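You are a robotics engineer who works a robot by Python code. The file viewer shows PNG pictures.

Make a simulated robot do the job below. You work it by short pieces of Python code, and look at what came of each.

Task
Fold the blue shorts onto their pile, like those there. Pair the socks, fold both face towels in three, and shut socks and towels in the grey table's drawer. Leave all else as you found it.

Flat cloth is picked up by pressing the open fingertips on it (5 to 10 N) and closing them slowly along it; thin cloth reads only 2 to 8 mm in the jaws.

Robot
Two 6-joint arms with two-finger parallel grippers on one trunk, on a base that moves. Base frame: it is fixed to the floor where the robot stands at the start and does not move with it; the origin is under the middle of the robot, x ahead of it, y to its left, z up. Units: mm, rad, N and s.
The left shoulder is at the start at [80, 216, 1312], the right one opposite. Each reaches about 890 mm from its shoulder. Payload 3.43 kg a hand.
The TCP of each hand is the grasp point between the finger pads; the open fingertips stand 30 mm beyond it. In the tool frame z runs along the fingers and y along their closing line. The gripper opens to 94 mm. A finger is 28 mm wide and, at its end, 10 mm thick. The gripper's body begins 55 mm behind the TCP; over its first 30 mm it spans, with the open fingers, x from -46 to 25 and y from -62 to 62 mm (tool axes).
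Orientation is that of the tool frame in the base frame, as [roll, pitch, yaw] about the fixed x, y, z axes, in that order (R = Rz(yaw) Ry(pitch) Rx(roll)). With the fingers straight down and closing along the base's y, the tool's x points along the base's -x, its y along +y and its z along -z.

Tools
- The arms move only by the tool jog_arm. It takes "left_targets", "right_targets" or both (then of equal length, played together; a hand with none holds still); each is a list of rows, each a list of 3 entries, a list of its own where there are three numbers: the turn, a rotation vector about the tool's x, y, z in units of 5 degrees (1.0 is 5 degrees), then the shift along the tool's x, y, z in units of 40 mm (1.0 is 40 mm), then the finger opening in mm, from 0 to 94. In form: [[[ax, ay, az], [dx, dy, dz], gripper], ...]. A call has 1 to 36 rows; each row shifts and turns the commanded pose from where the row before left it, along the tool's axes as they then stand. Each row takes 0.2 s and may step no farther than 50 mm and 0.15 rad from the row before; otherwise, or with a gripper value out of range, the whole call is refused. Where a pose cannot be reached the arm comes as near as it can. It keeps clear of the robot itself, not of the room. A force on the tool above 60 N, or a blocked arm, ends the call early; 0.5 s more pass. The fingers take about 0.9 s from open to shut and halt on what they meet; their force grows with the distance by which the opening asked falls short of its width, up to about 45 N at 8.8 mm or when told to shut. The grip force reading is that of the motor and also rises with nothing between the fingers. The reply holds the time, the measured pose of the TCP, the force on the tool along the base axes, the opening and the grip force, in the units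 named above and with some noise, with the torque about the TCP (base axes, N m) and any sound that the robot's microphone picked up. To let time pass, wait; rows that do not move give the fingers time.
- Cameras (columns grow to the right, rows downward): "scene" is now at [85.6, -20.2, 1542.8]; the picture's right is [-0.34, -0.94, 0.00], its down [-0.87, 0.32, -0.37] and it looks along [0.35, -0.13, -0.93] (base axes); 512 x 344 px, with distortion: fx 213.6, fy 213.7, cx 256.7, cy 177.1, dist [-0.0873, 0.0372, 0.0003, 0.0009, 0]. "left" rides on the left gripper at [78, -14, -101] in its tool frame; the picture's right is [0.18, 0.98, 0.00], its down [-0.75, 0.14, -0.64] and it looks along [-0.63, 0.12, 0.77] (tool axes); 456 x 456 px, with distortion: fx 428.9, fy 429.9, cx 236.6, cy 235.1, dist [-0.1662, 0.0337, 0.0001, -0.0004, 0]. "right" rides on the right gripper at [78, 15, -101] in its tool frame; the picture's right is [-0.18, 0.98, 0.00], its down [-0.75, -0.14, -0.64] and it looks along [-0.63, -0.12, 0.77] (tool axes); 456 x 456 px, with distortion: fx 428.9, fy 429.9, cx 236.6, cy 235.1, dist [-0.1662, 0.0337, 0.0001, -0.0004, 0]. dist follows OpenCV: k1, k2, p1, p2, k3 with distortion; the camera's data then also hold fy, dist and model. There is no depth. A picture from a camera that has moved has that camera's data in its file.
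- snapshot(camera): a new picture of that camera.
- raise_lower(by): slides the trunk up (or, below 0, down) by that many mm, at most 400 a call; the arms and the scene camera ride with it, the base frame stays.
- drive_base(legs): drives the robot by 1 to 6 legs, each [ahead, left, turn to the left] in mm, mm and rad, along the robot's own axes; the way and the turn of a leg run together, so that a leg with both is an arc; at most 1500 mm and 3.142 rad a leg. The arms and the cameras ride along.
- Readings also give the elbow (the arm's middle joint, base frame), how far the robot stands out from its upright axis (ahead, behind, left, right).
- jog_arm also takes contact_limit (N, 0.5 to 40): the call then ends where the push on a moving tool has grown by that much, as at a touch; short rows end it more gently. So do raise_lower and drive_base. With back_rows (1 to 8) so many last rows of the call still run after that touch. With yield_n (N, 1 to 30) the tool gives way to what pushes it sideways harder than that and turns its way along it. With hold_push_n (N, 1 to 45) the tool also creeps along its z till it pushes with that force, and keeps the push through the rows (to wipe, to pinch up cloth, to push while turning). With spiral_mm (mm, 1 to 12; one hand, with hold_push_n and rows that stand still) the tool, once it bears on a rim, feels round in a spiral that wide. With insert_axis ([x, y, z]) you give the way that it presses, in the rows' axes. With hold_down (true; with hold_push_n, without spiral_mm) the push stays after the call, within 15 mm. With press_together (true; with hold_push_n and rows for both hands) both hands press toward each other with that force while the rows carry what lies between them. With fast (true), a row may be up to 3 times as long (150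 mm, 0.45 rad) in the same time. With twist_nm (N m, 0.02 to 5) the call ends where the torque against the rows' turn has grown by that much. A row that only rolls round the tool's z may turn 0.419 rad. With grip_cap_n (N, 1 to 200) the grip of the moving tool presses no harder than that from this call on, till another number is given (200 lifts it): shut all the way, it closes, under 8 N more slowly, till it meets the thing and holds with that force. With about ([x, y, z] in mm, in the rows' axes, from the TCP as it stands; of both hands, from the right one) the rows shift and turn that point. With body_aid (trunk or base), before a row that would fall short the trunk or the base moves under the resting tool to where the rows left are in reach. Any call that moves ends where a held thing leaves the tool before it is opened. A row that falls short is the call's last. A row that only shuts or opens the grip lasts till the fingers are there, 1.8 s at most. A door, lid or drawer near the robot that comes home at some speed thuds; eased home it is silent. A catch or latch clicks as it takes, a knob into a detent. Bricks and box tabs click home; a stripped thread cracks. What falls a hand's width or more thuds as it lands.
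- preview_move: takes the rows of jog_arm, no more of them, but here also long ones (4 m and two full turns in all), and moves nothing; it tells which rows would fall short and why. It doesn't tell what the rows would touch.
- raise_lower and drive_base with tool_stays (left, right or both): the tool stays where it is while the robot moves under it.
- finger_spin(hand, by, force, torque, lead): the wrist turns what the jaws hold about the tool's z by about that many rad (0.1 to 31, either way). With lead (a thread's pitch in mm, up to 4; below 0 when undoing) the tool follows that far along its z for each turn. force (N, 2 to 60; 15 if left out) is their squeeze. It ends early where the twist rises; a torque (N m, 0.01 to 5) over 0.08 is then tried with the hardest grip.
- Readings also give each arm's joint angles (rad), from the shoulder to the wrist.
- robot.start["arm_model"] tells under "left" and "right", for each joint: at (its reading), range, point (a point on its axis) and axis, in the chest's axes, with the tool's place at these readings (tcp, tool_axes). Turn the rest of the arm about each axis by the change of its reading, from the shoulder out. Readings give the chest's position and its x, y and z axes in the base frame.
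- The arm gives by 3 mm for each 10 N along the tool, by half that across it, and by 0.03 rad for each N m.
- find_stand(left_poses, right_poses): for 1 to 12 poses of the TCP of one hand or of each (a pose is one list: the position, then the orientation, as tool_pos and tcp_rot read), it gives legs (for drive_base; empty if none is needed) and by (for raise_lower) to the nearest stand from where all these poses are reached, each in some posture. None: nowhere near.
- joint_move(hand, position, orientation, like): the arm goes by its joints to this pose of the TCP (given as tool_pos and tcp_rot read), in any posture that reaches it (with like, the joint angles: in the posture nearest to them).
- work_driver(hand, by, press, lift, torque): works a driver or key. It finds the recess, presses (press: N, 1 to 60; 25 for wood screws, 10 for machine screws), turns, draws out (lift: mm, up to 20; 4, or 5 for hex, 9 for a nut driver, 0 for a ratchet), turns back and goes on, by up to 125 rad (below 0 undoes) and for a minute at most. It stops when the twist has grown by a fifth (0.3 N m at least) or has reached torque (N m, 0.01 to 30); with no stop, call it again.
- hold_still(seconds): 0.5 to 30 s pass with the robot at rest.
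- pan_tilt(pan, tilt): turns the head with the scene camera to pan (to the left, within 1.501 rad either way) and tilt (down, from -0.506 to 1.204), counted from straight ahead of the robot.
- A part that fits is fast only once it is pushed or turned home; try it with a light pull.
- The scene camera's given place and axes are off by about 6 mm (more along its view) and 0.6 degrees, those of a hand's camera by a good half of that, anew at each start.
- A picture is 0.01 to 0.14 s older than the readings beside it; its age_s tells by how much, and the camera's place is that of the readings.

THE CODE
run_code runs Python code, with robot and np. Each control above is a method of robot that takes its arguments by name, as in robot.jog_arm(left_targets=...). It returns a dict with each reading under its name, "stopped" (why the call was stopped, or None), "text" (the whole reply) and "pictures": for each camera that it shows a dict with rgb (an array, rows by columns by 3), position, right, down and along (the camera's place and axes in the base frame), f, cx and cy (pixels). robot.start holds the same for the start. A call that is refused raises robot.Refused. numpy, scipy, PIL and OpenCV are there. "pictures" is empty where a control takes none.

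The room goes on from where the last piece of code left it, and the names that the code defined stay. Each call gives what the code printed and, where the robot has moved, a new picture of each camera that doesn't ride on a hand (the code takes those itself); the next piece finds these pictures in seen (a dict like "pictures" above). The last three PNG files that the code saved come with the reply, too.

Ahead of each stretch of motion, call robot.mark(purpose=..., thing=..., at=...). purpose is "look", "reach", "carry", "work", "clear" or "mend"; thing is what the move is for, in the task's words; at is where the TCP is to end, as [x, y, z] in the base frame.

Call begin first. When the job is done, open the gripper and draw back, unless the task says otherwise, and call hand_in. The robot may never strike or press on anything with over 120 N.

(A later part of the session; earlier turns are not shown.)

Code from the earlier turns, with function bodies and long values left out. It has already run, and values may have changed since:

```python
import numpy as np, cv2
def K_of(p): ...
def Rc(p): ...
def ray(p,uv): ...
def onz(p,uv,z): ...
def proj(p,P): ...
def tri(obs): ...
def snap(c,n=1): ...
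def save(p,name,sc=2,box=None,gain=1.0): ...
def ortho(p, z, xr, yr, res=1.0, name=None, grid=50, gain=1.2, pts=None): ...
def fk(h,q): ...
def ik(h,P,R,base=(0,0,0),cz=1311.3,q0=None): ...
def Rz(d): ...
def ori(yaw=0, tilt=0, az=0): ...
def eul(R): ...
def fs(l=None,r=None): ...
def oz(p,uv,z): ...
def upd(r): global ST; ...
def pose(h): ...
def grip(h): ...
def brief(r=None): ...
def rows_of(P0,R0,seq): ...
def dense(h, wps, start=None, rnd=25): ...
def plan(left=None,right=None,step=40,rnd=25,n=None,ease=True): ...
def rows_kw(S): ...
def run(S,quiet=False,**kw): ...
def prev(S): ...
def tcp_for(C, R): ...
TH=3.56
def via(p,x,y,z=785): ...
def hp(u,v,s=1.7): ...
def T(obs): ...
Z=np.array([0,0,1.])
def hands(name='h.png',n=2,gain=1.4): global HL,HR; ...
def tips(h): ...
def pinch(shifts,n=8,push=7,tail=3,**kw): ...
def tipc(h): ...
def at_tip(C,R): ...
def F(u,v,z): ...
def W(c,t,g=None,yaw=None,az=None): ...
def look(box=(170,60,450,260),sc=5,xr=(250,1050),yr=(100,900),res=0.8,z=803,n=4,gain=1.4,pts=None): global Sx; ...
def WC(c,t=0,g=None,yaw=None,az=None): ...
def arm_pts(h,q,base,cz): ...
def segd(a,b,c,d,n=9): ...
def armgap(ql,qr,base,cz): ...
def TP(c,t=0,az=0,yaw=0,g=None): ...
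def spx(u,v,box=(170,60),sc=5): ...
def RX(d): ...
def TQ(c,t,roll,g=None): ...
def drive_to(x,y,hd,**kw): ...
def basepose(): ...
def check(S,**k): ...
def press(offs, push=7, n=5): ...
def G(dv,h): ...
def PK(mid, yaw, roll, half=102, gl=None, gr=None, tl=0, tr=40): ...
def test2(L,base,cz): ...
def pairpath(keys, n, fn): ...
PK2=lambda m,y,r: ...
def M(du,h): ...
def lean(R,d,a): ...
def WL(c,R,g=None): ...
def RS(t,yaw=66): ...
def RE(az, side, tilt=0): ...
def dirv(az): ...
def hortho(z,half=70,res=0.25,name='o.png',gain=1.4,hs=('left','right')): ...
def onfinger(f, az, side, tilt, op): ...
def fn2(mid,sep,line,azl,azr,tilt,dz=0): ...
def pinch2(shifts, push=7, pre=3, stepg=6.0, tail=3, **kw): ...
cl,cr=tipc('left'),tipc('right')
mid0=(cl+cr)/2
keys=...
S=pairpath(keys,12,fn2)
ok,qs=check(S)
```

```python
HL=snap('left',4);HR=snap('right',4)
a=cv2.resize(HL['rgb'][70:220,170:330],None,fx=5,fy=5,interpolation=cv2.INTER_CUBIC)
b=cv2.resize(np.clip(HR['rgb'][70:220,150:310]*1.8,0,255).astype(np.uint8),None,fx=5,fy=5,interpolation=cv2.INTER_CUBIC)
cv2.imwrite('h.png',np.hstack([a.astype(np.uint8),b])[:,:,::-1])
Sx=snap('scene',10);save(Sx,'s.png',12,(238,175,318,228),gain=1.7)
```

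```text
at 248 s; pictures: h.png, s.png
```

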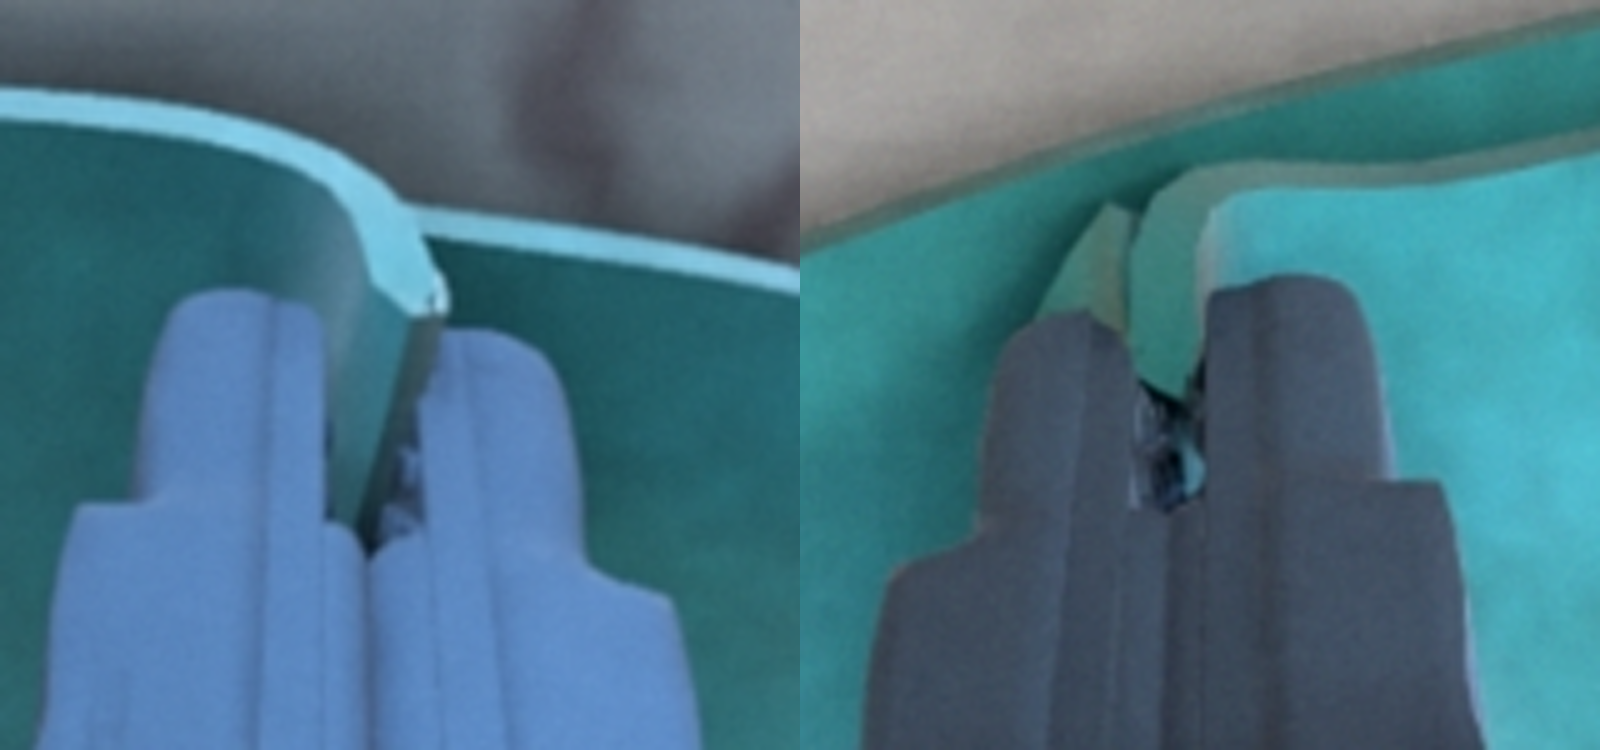

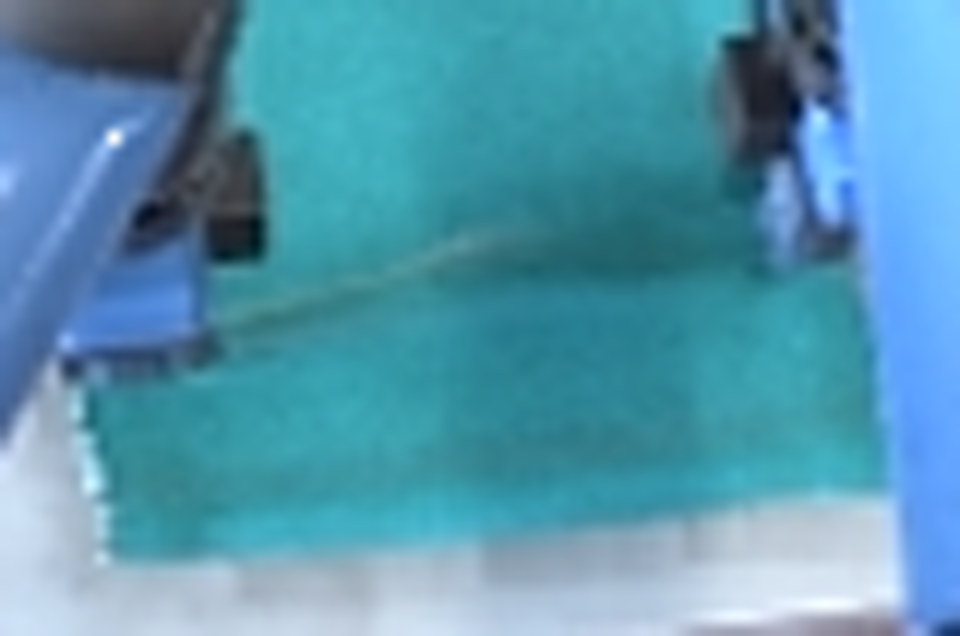

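```python
A5=dirv(5)
cl,cr=tipc('left'),tipc('right')
Rl=lean(RE(5,'left'),A5,38);Rr=lean(RE(5,'right'),A5,25)
S=plan(left=[WL(cl-A5*7+Z*14,lean(RE(5,'left'),A5,18)),WL(cl-A5*4+Z*9,Rl)],right=[WL(cr-A5*2+Z*4,lean(RE(5,'right'),A5,12)),WL(cr+Z*1,Rr)],n=6,rnd=0)
ok,qs=check(S)
robot.mark(purpose='work',thing='teal face towel',at=[float(v) for v in S['left'][-1][0]])
r=run(S)
hands(gain=1.2);Sx=snap('scene',6);save(Sx,'s.png',10,(230,155,325,228),gain=1.6)
```

```text
left n 6 maxerr 0.0 @ 3 low elbow [ 135.  127. 1063.] maxdq 0.15 qend [-0.89 -0.18  0.    1.71 -0.57 -1.15 -0.52]
right n 6 maxerr 0.0 @ 0 low elbow [ 173. -306. 1063.] maxdq 0.13 qend [ 0.13 -0.29  0.    1.86  0.07 -1.14 -1.74]
t=250.1 stop=None base=[72.3, -95.5, 0.065] cz=1426.7
 left: [456.5, -77.0, 850.6] z=[ 0.61  0.05 -0.79] F=[1.5, -2.2, 1.6] w=4.3 g=45.1 elb=[118.0, 146.0, 1064.0]
 right: [500.4, -316.0, 847.2] z=[ 0.41  0.04 -0.91] F=[-1.3, 2.5, 1.2] w=3.0 g=45.7 elb=[99.0, -301.0, 1069.0] left joints allow a turn about the tool's z of: [2.443, -3.491] right joints allow a turn about the tool's z of: [4.712, -1.222]
at 250 s; pictures: scene, h.png, s.png
```

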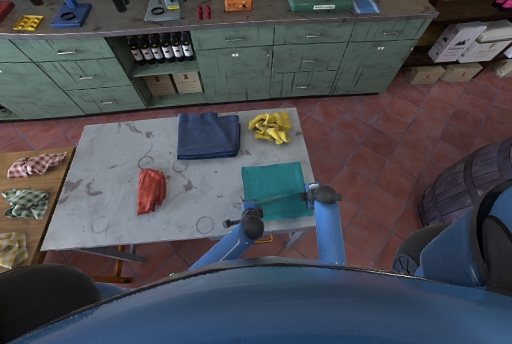

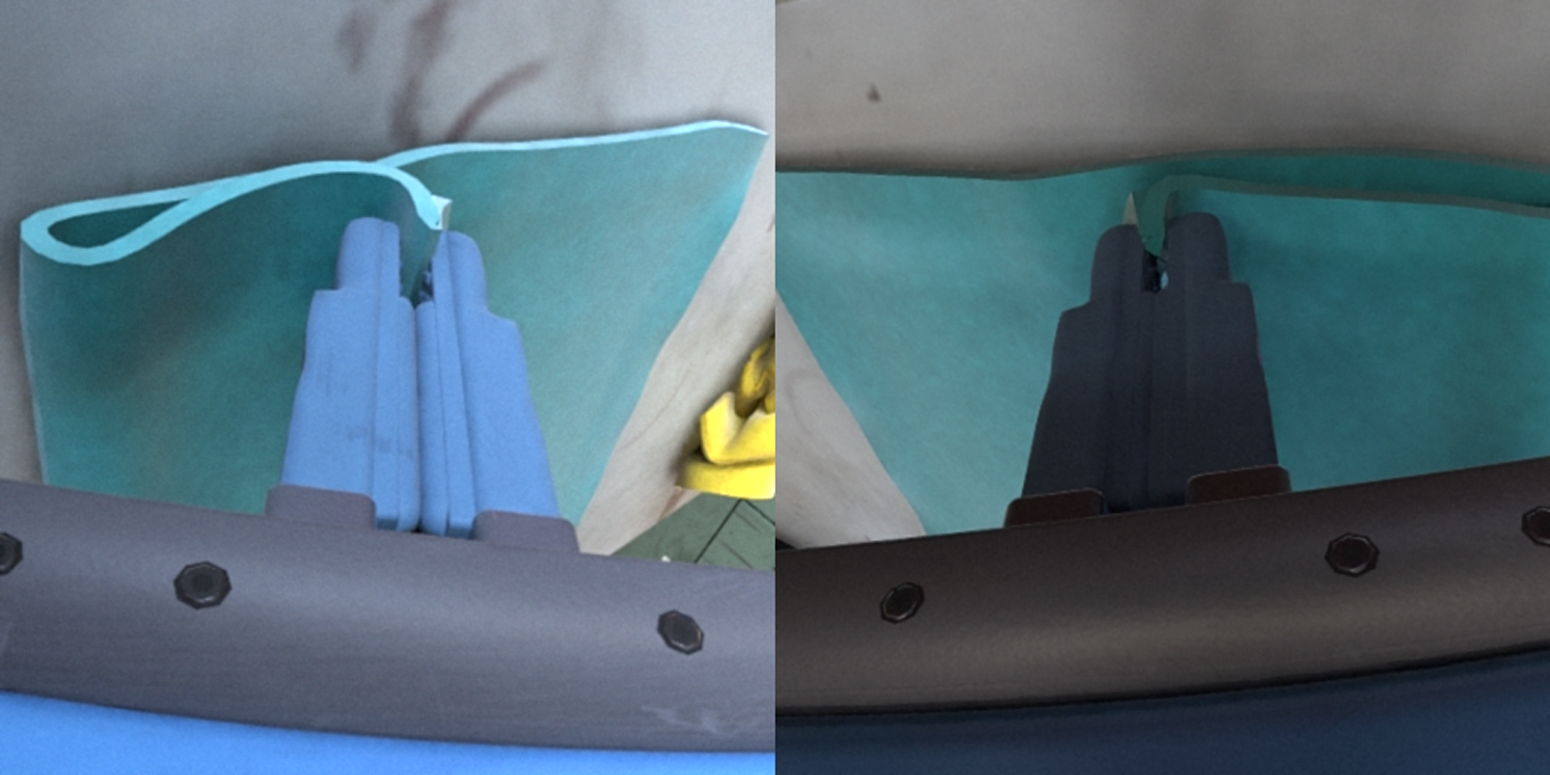

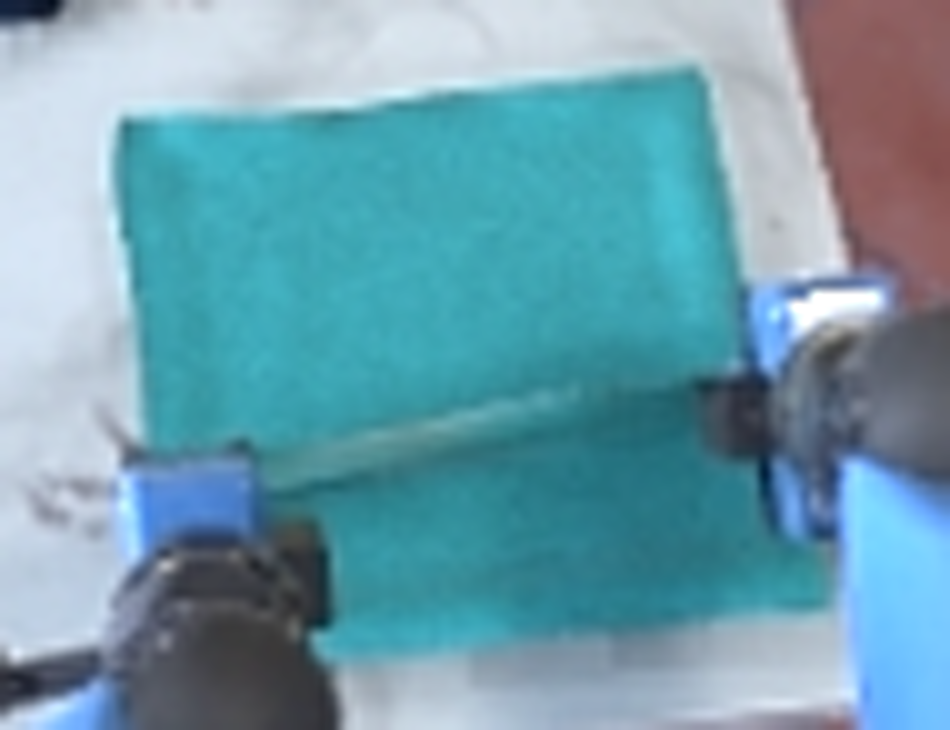

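```python
cl,cr=tipc('left'),tipc('right')
Rl0,Rr0=pose('left')[1],pose('right')[1]
S1={'left':[WL(cl+A5*2,Rl0,20),WL(cl+A5*4+Z*3,Rl0,24),WL(cl+A5*5+Z*7,Rl0,26)],'right':[WL(cr+A5*1,Rr0,20),WL(cr+A5*2+Z*3,Rr0,24),WL(cr+A5*3+Z*7,Rr0,26)]}
S2=plan(left=[WL(cl+A5*25+Z*30,lean(RE(5,'left'),A5,28),34),WL([605,-64,850],RE(2,'left'),34)],
        right=[WL(cr+A5*20+Z*34,lean(RE(5,'right'),A5,18),34),WL([625,-299,850],RE(5,'right'),34)],step=30,rnd=15)
S={h:S1[h]+S2[h][1:] for h in S1}
ok,qs=check(S)
robot.mark(purpose='reach',thing='teal face towel',at=[float(v) for v in S['left'][-1][0]])
r=run(S)
look((190,90,370,240),5,(350,750),(-420,20),0.55,807,4,1.3)
hands(gain=1.2)
```

```text
left n 11 maxerr 0.0 @ 8 low elbow [ 135.  127. 1063.] maxdq 0.17 qend [-0.45  0.43  0.    1.17  0.   -1.6  -1.15]
right n 11 maxerr 0.0 @ 2 low elbow [ 175. -306. 1063.] maxdq 0.15 qend [ 0.05  0.29  0.    1.38 -0.   -1.67 -1.64]
t=253.0 stop=None base=[72.3, -95.6, 0.065] cz=1426.7
 left: [604.2, -63.3, 880.0] z=[-0.  0. -1.] F=[-1.4, 0.6, 0.0] w=33.9 g=0.0 elb=[309.0, 55.0, 1113.0]
 right: [624.6, -299.7, 881.3] z=[ 0.01 -0.   -1.  ] F=[-0.5, 0.5, 0.0] w=33.8 g=0.0 elb=[303.0, -304.0, 1090.0] left joints allow a turn about the tool's z of: [1.745, -4.014] right joints allow a turn about the tool's z of: [4.538, -1.222]
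at 253 s; pictures: scene, s.png, o.png, h.png
```

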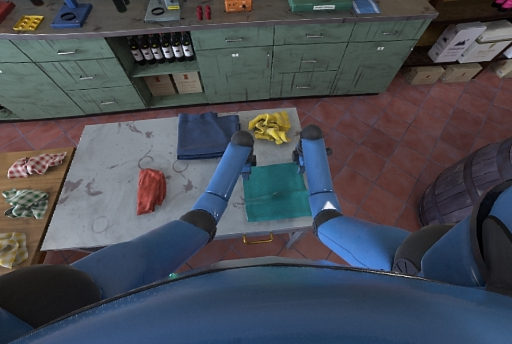

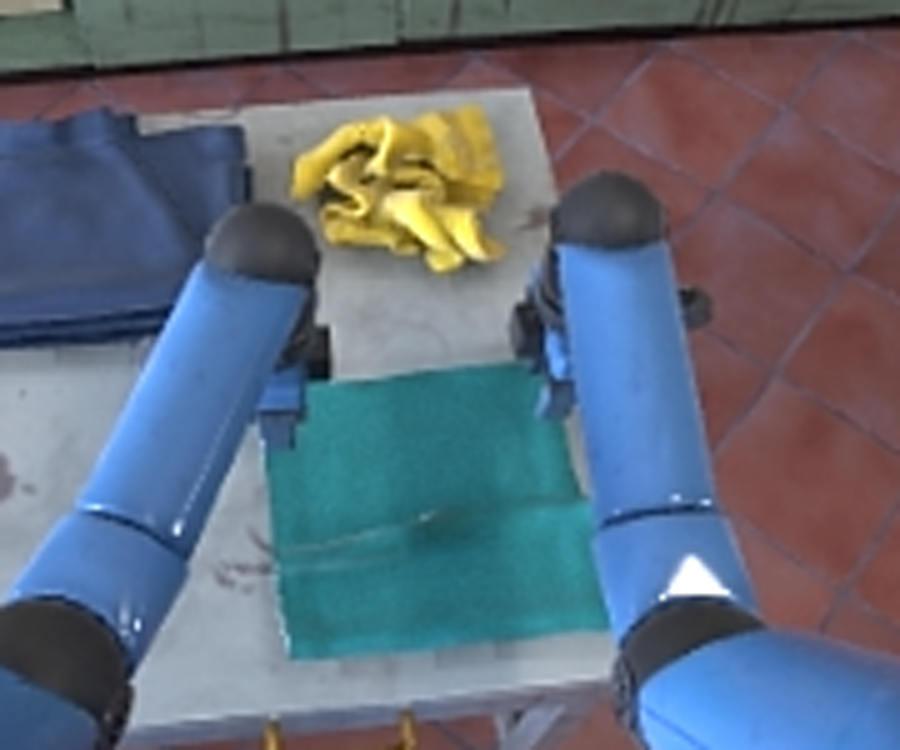

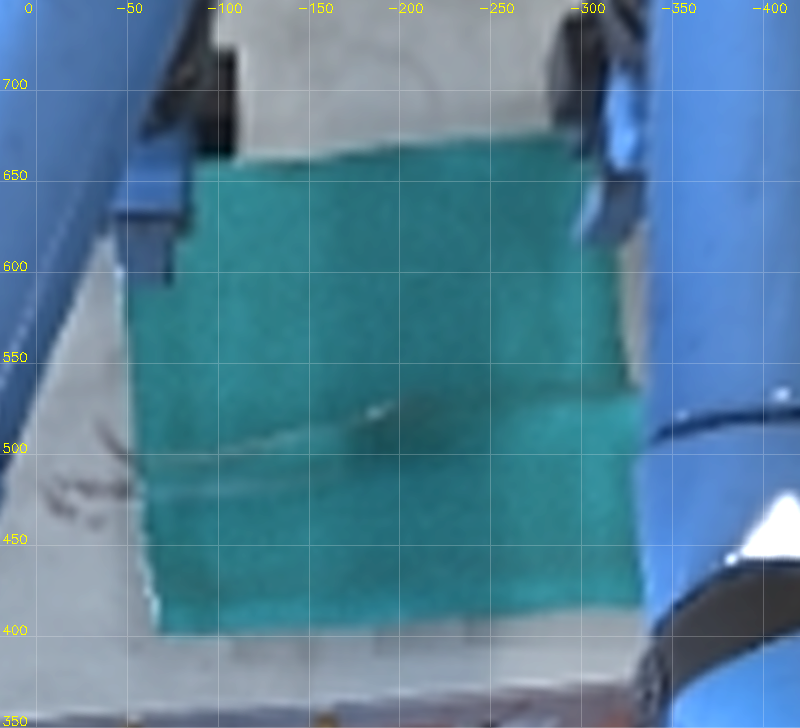

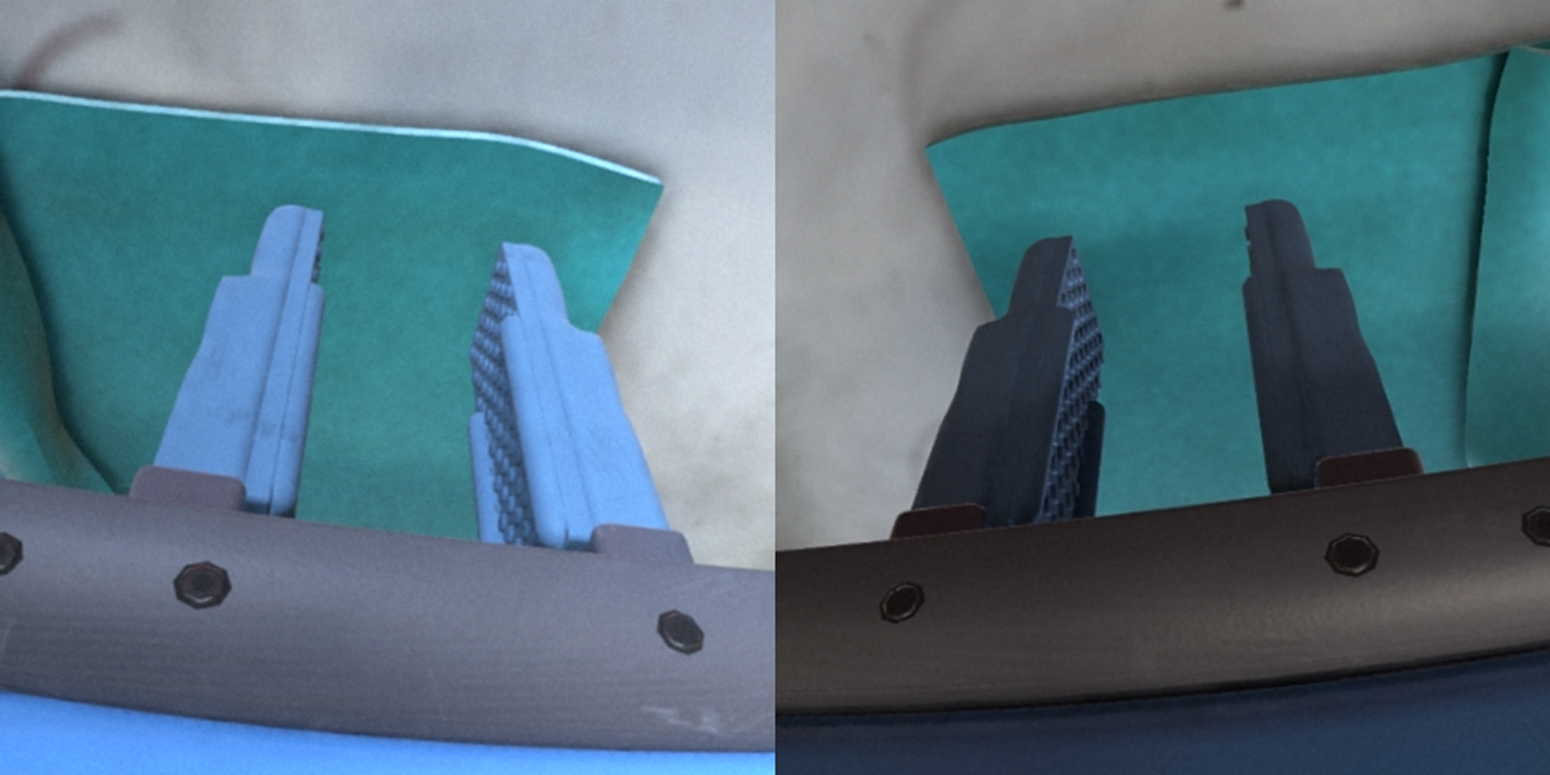

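```python
HL=snap('left',4);HR=snap('right',4)
a=cv2.resize(np.clip(HL['rgb'][30:310,0:140]*1.8,0,255).astype(np.uint8),None,fx=3,fy=3,interpolation=cv2.INTER_CUBIC)
Sx=snap('scene',12);save(Sx,'s.png',14,(238,180,308,225),gain=1.8)
cv2.imwrite('h.png',a[:,:,::-1])
hortho(805,half=100,res=0.33,gain=1.3)
```

```text
at 253 s; pictures: s.png, h.png, o.png
```

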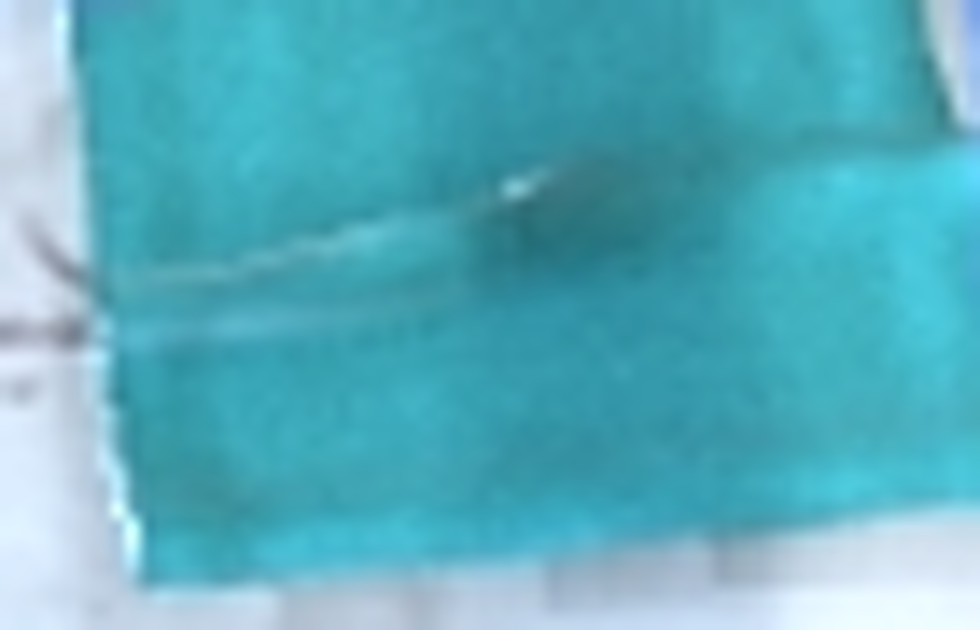

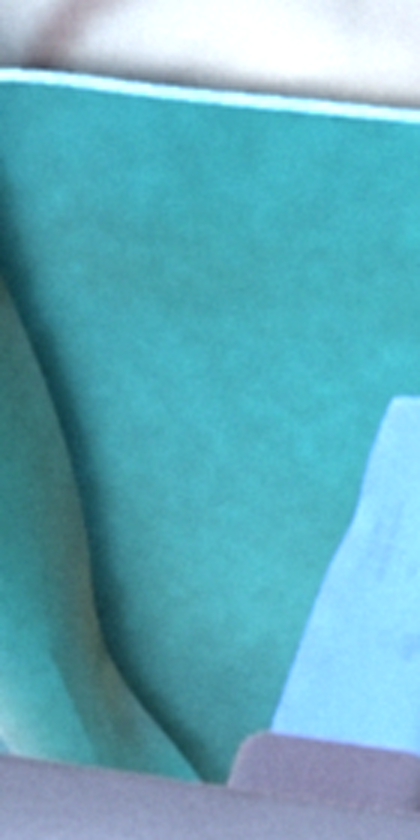

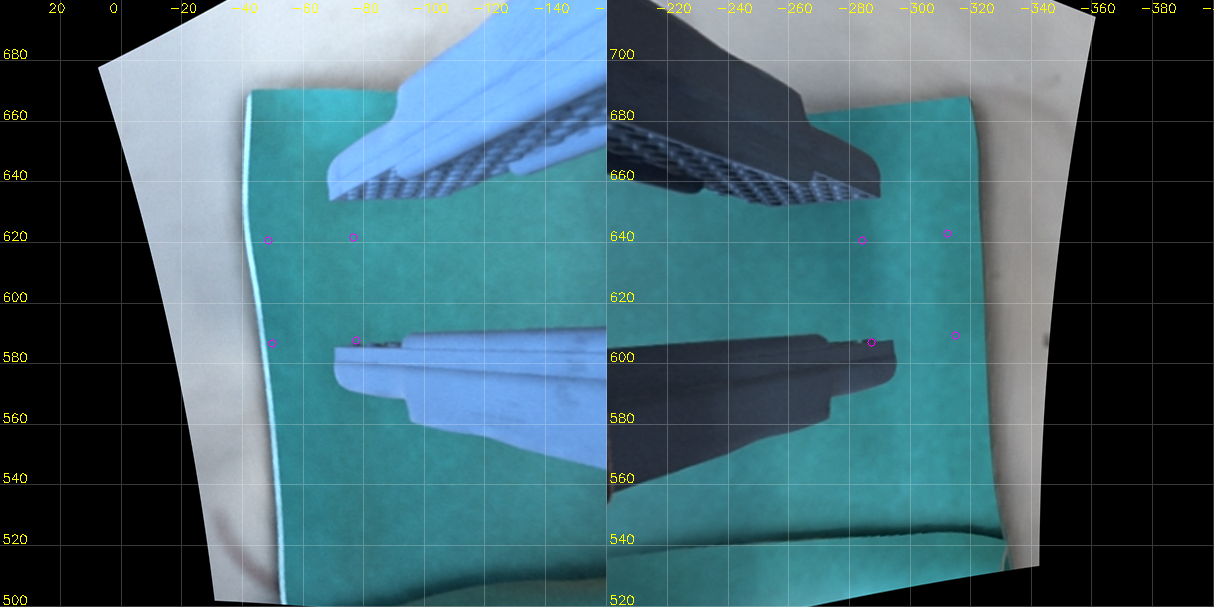

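```python
Rl,Rr=RE(1,'left'),RE(5,'right')
op=32
cl=np.array([648.5,-60,809.5]);cr=np.array([665,-304,809.])
S=plan(left=[WL(cl+[-6,0,14],Rl,op),WL(cl,Rl,op)],right=[WL(cr+[-5,0,14],Rr,op),WL(cr,Rr,op)],step=18,rnd=8)
ok,qs=check(S)
if ok:
    robot.mark(purpose='reach',thing='teal face towel',at=[float(v) for v in S['left'][-1][0]])
    r=run(S,quiet=True)
    hands(gain=1.2);hortho(805,half=50,res=0.18,gain=1.3);print(tipc('left'),tipc('right'))
```

```text
left n 4 maxerr 0.0 @ 1 low elbow [ 318.   53. 1119.] maxdq 0.16 qend [-0.41  0.63  0.    0.7   0.   -1.33 -1.21]
right n 4 maxerr 0.0 @ 0 low elbow [ 312. -304. 1094.] maxdq 0.12 qend [ 0.06  0.44  0.    1.02 -0.   -1.46 -1.65]
[649.16878606 -59.55710387 809.60052916] [ 665.27230298 -303.84540118  808.90052916]
at 254 s; pictures: scene, h.png, o.png
```

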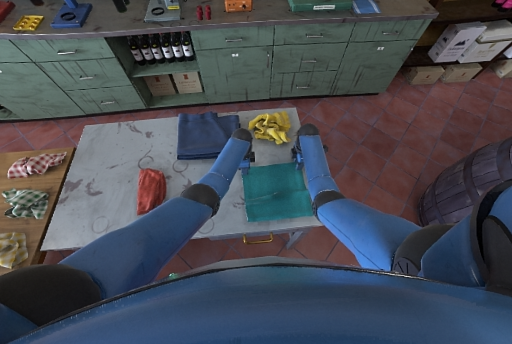

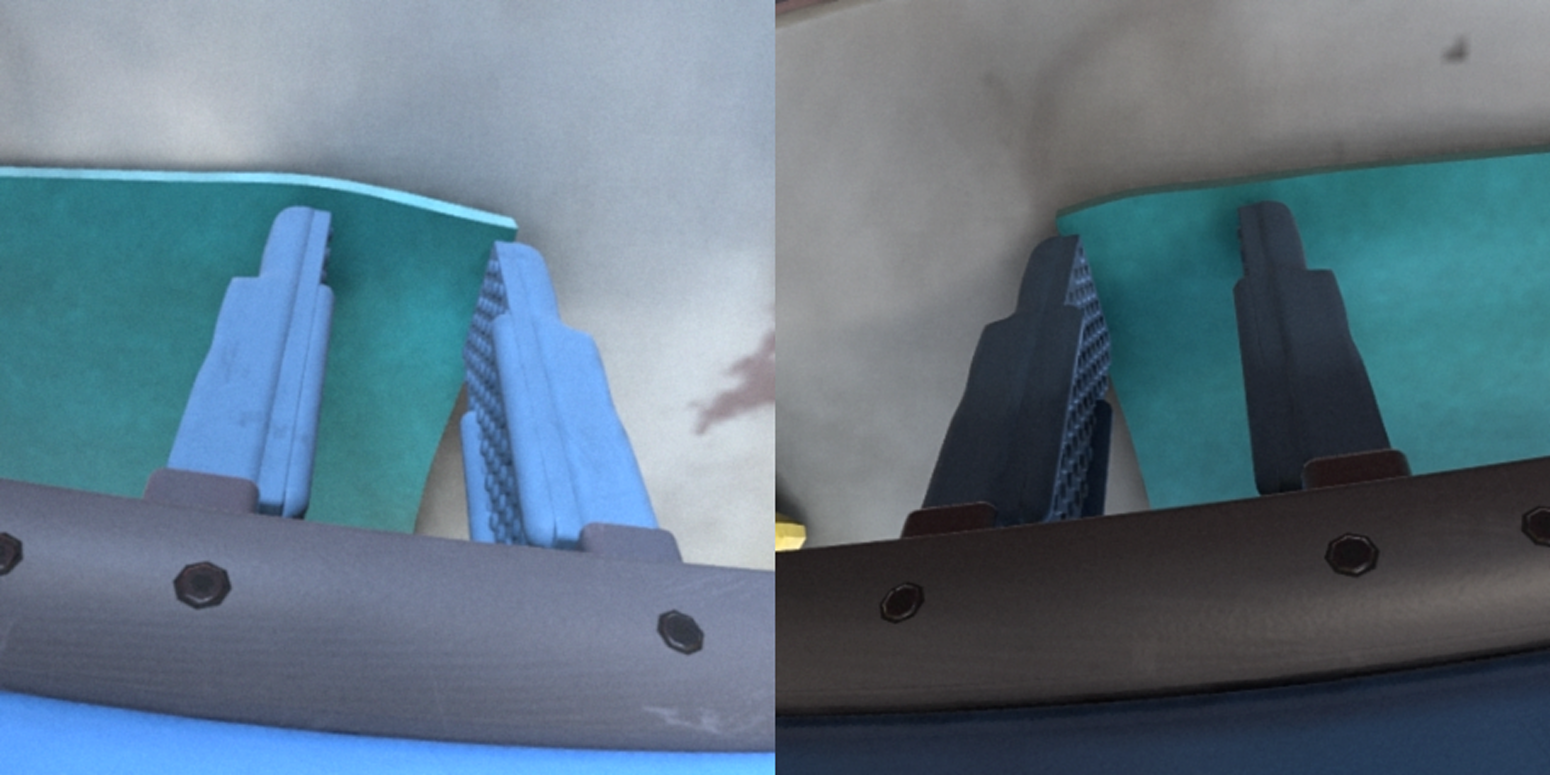

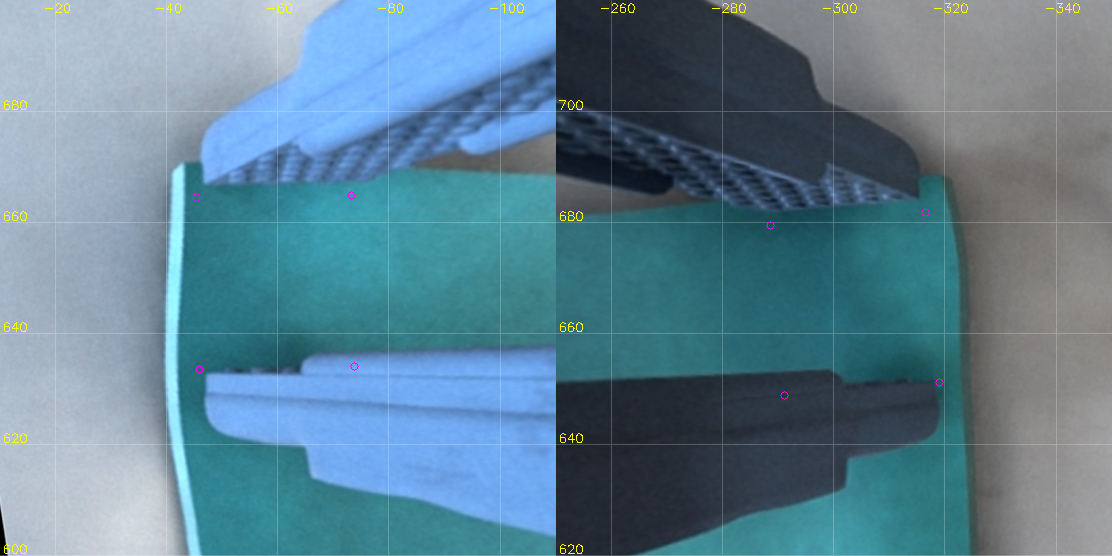

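```python
r=press({'left':(-0.5,0,-3.5),'right':(0,0,-3.5)},8,n=3)
r=pinch2({'left':-dirv(1)*11,'right':-dirv(5)*11},push=8,pre=0,stepg=5.5)
hands(gain=1.2)
```

```text
t=257.6 stop=None base=[72.3, -95.6, 0.065] cz=1426.8
 left: [639.0, -60.6, 833.8] z=[ 0.01 -0.   -1.  ] F=[1.4, 0.7, 7.6] w=1.0 g=2.4 elb=[355.0, 44.0, 1146.0]
 right: [656.0, -304.4, 834.1] z=[ 0.01  0.   -1.  ] F=[1.1, 1.3, 6.8] w=7.4 g=27.8 elb=[344.0, -306.0, 1110.0] left joints allow a turn about the tool's z of: [1.745, -4.189] right joints allow a turn about the tool's z of: [4.538, -1.222]
at 258 s; pictures: scene, h.png
```

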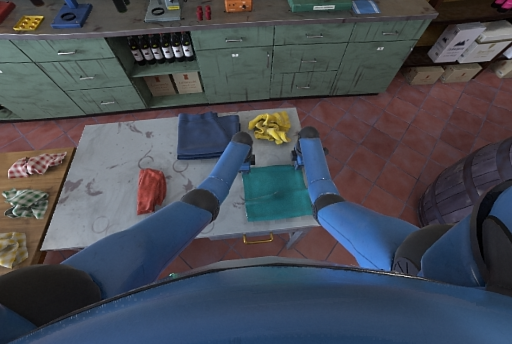

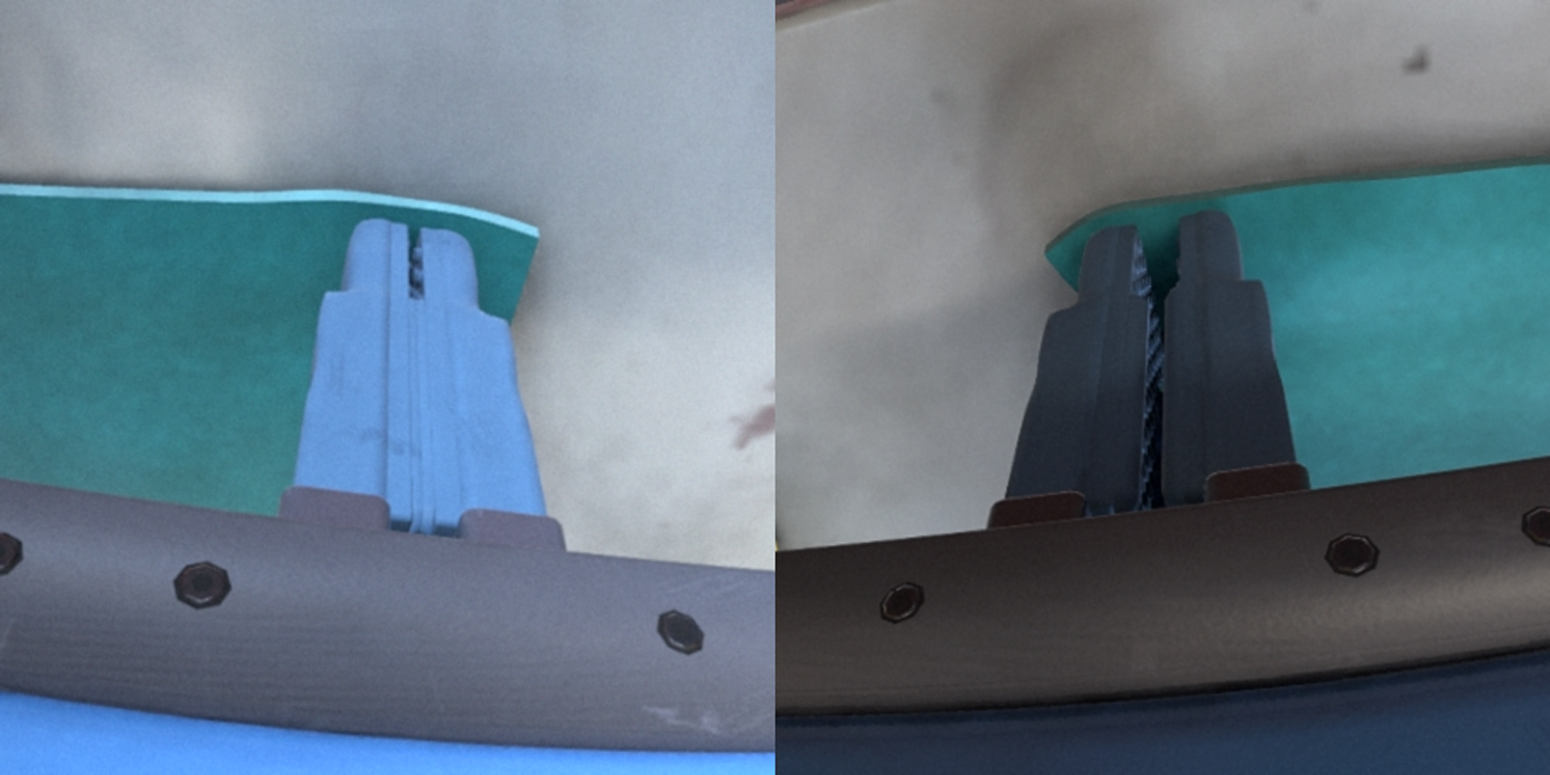

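```python
op=42
c0l,c0r=tipc('left'),tipc('right')
cl=np.array([670-11-op/2,-61,809.5+3]);cr=np.array([686-11-op/2,-305,809.+3])
S={'left':[WL(c0l+Z*8,Rl,8),WL((c0l+cl)/2+Z*7,Rl,26),WL(cl+Z*3,Rl,op),WL(cl+Z*1,Rl,op),WL(cl,Rl,op)],
   'right':[WL(c0r+Z*8,Rr,14),WL((c0r+cr)/2+Z*7,Rr,28),WL(cr+Z*3,Rr,op),WL(cr+Z*1,Rr,op),WL(cr,Rr,op)]}
robot.mark(purpose='mend',thing='teal face towel',at=[float(v) for v in S['left'][-1][0]])
r=run(S,quiet=True)
hands(gain=1.2);hortho(805,half=50,res=0.18,gain=1.3);print(tipc('left'),tipc('right'))
```

```text
[636.7894485  -60.48991505 807.70301134] [ 652.03285286 -305.7145443   807.40046917]
at 259 s; pictures: scene, h.png, o.png
```

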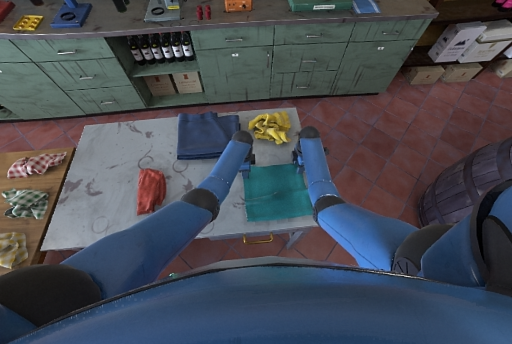

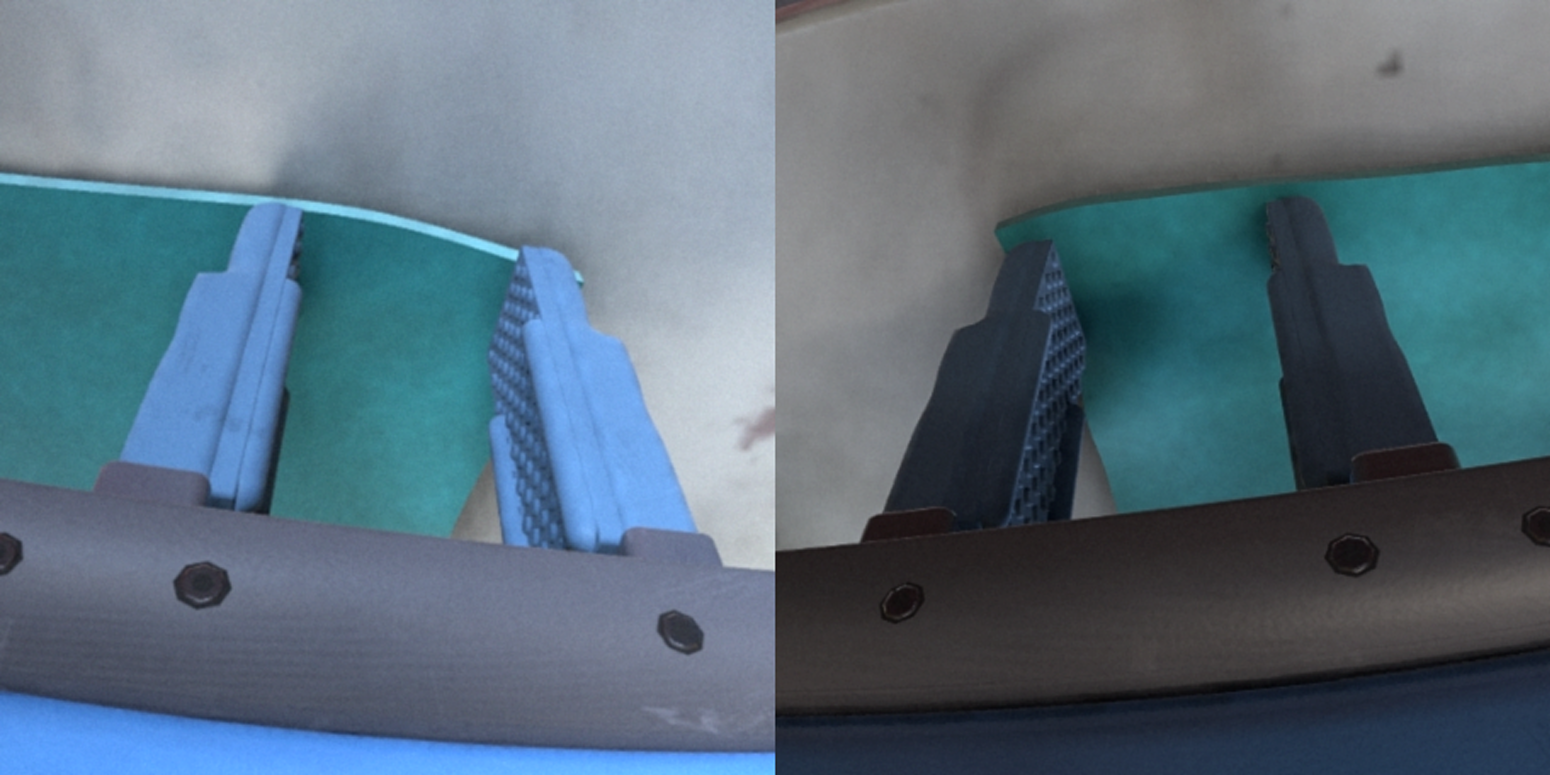

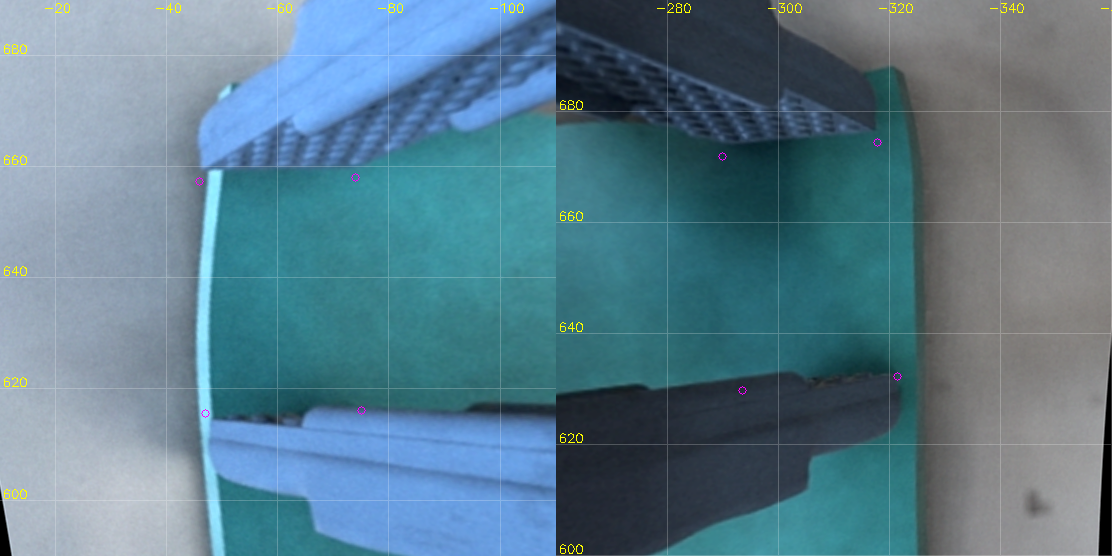

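```python
robot.mark(purpose='reach',thing='teal face towel',at=[float(v) for v in pose('left')[0]-Z*4])
r=pinch2({'left':-dirv(1)*15,'right':-dirv(5)*15},push=7.5,pre=5,stepg=5.5)
hands(gain=1.2);print(tipc('left'),tipc('right'))
```

```text
t=262.3 stop=None base=[72.3, -95.6, 0.065] cz=1426.8
 left: [623.2, -60.9, 834.6] z=[-0.01  0.   -1.  ] F=[1.7, 2.0, 7.4] w=5.1 g=10.7 elb=[340.0, 47.0, 1134.0]
 right: [638.8, -306.6, 833.6] z=[ 0.  0. -1.] F=[0.7, -0.1, 7.4] w=4.3 g=44.4 elb=[326.0, -306.0, 1100.0] left joints allow a turn about the tool's z of: [1.745, -4.189] right joints allow a turn about the tool's z of: [4.538, -1.222]
[623.00018697 -60.81461509 804.60078694] [ 638.81217439 -306.59894065  803.60000249]
at 262 s; pictures: scene, h.png
```

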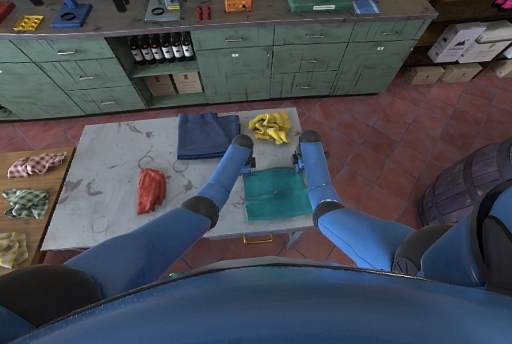

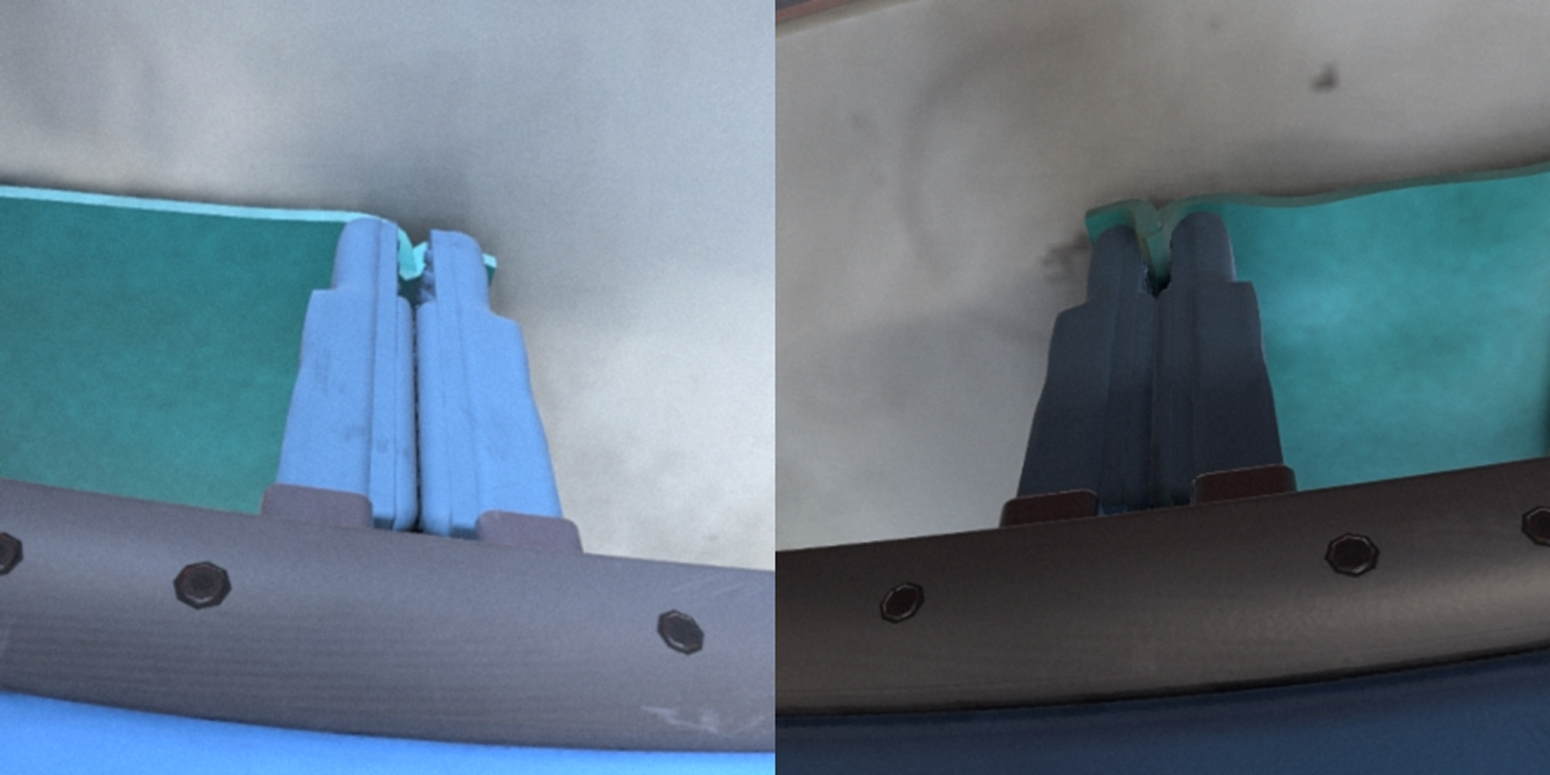

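```python
r=robot.snapshot(camera='left');print(r['text'][:600])
cl,cr=tipc('left'),tipc('right');mid0=(cl+cr)/2;dd=cl-cr
sep0=np.hypot(*dd[:2]);line0=np.degrees(np.arctan2(dd[1],dd[0]))-90;print(mid0,sep0,line0)
keys=[(mid0,sep0,line0,1,5,0,0),
      (mid0-A5*36+Z*44,sep0,line0,3,5,3,0),
      (mid0-A5*80+Z*80,sep0,line0,5,5,8,0),
      (mid0-A5*122+Z*52,sep0,line0,5,5,13,0),
      (mid0-A5*158+Z*20,sep0,line0,5,5,16,0)]
S=pairpath(keys,12,fn2)
ok,qs=check(S)
```

```text
taken
[ 630.90618068 -183.70677787  804.10039471] 246.29241489981487 3.680923928023134
left n 12 maxerr 0.0 @ 1 low elbow [ 148.  116. 1063.] maxdq 0.16 qend [-0.72 -0.06  0.    1.71 -0.18 -1.44 -0.82]
right n 12 maxerr 0.0 @ 8 low elbow [ 171. -306. 1063.] maxdq 0.13 qend [ 0.14 -0.28  0.    1.91  0.04 -1.35 -1.73]
at 262 s; pictures: none, as the robot has not moved
```

```python
robot.mark(purpose='work',thing='teal face towel',at=[float(v) for v in S['left'][-1][0]])
r=run(S)
look((190,90,370,240),5,(350,750),(-420,20),0.55,810,4,1.3)
hands(gain=1.2);print(tipc('left'),tipc('right'))
```

```text
t=265.2 stop=None base=[72.3, -95.6, 0.065] cz=1426.8
 left: [455.9, -74.4, 851.4] z=[ 0.27  0.01 -0.96] F=[-0.4, -1.4, 0.9] w=5.1 g=10.9 elb=[147.0, 117.0, 1063.0]
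 right: [472.1, -321.1, 850.3] z=[ 0.27  0.01 -0.96] F=[0.4, 1.3, 1.3] w=4.2 g=45.0 elb=[98.0, -301.0, 1069.0] left joints allow a turn about the tool's z of: [2.094, -3.84] right joints allow a turn about the tool's z of: [4.712, -1.222]
[464.00094152 -73.9979836  822.51725205] [ 480.31324853 -320.65421828  821.44963038]
at 265 s; pictures: scene, s.png, o.png, h.png
```

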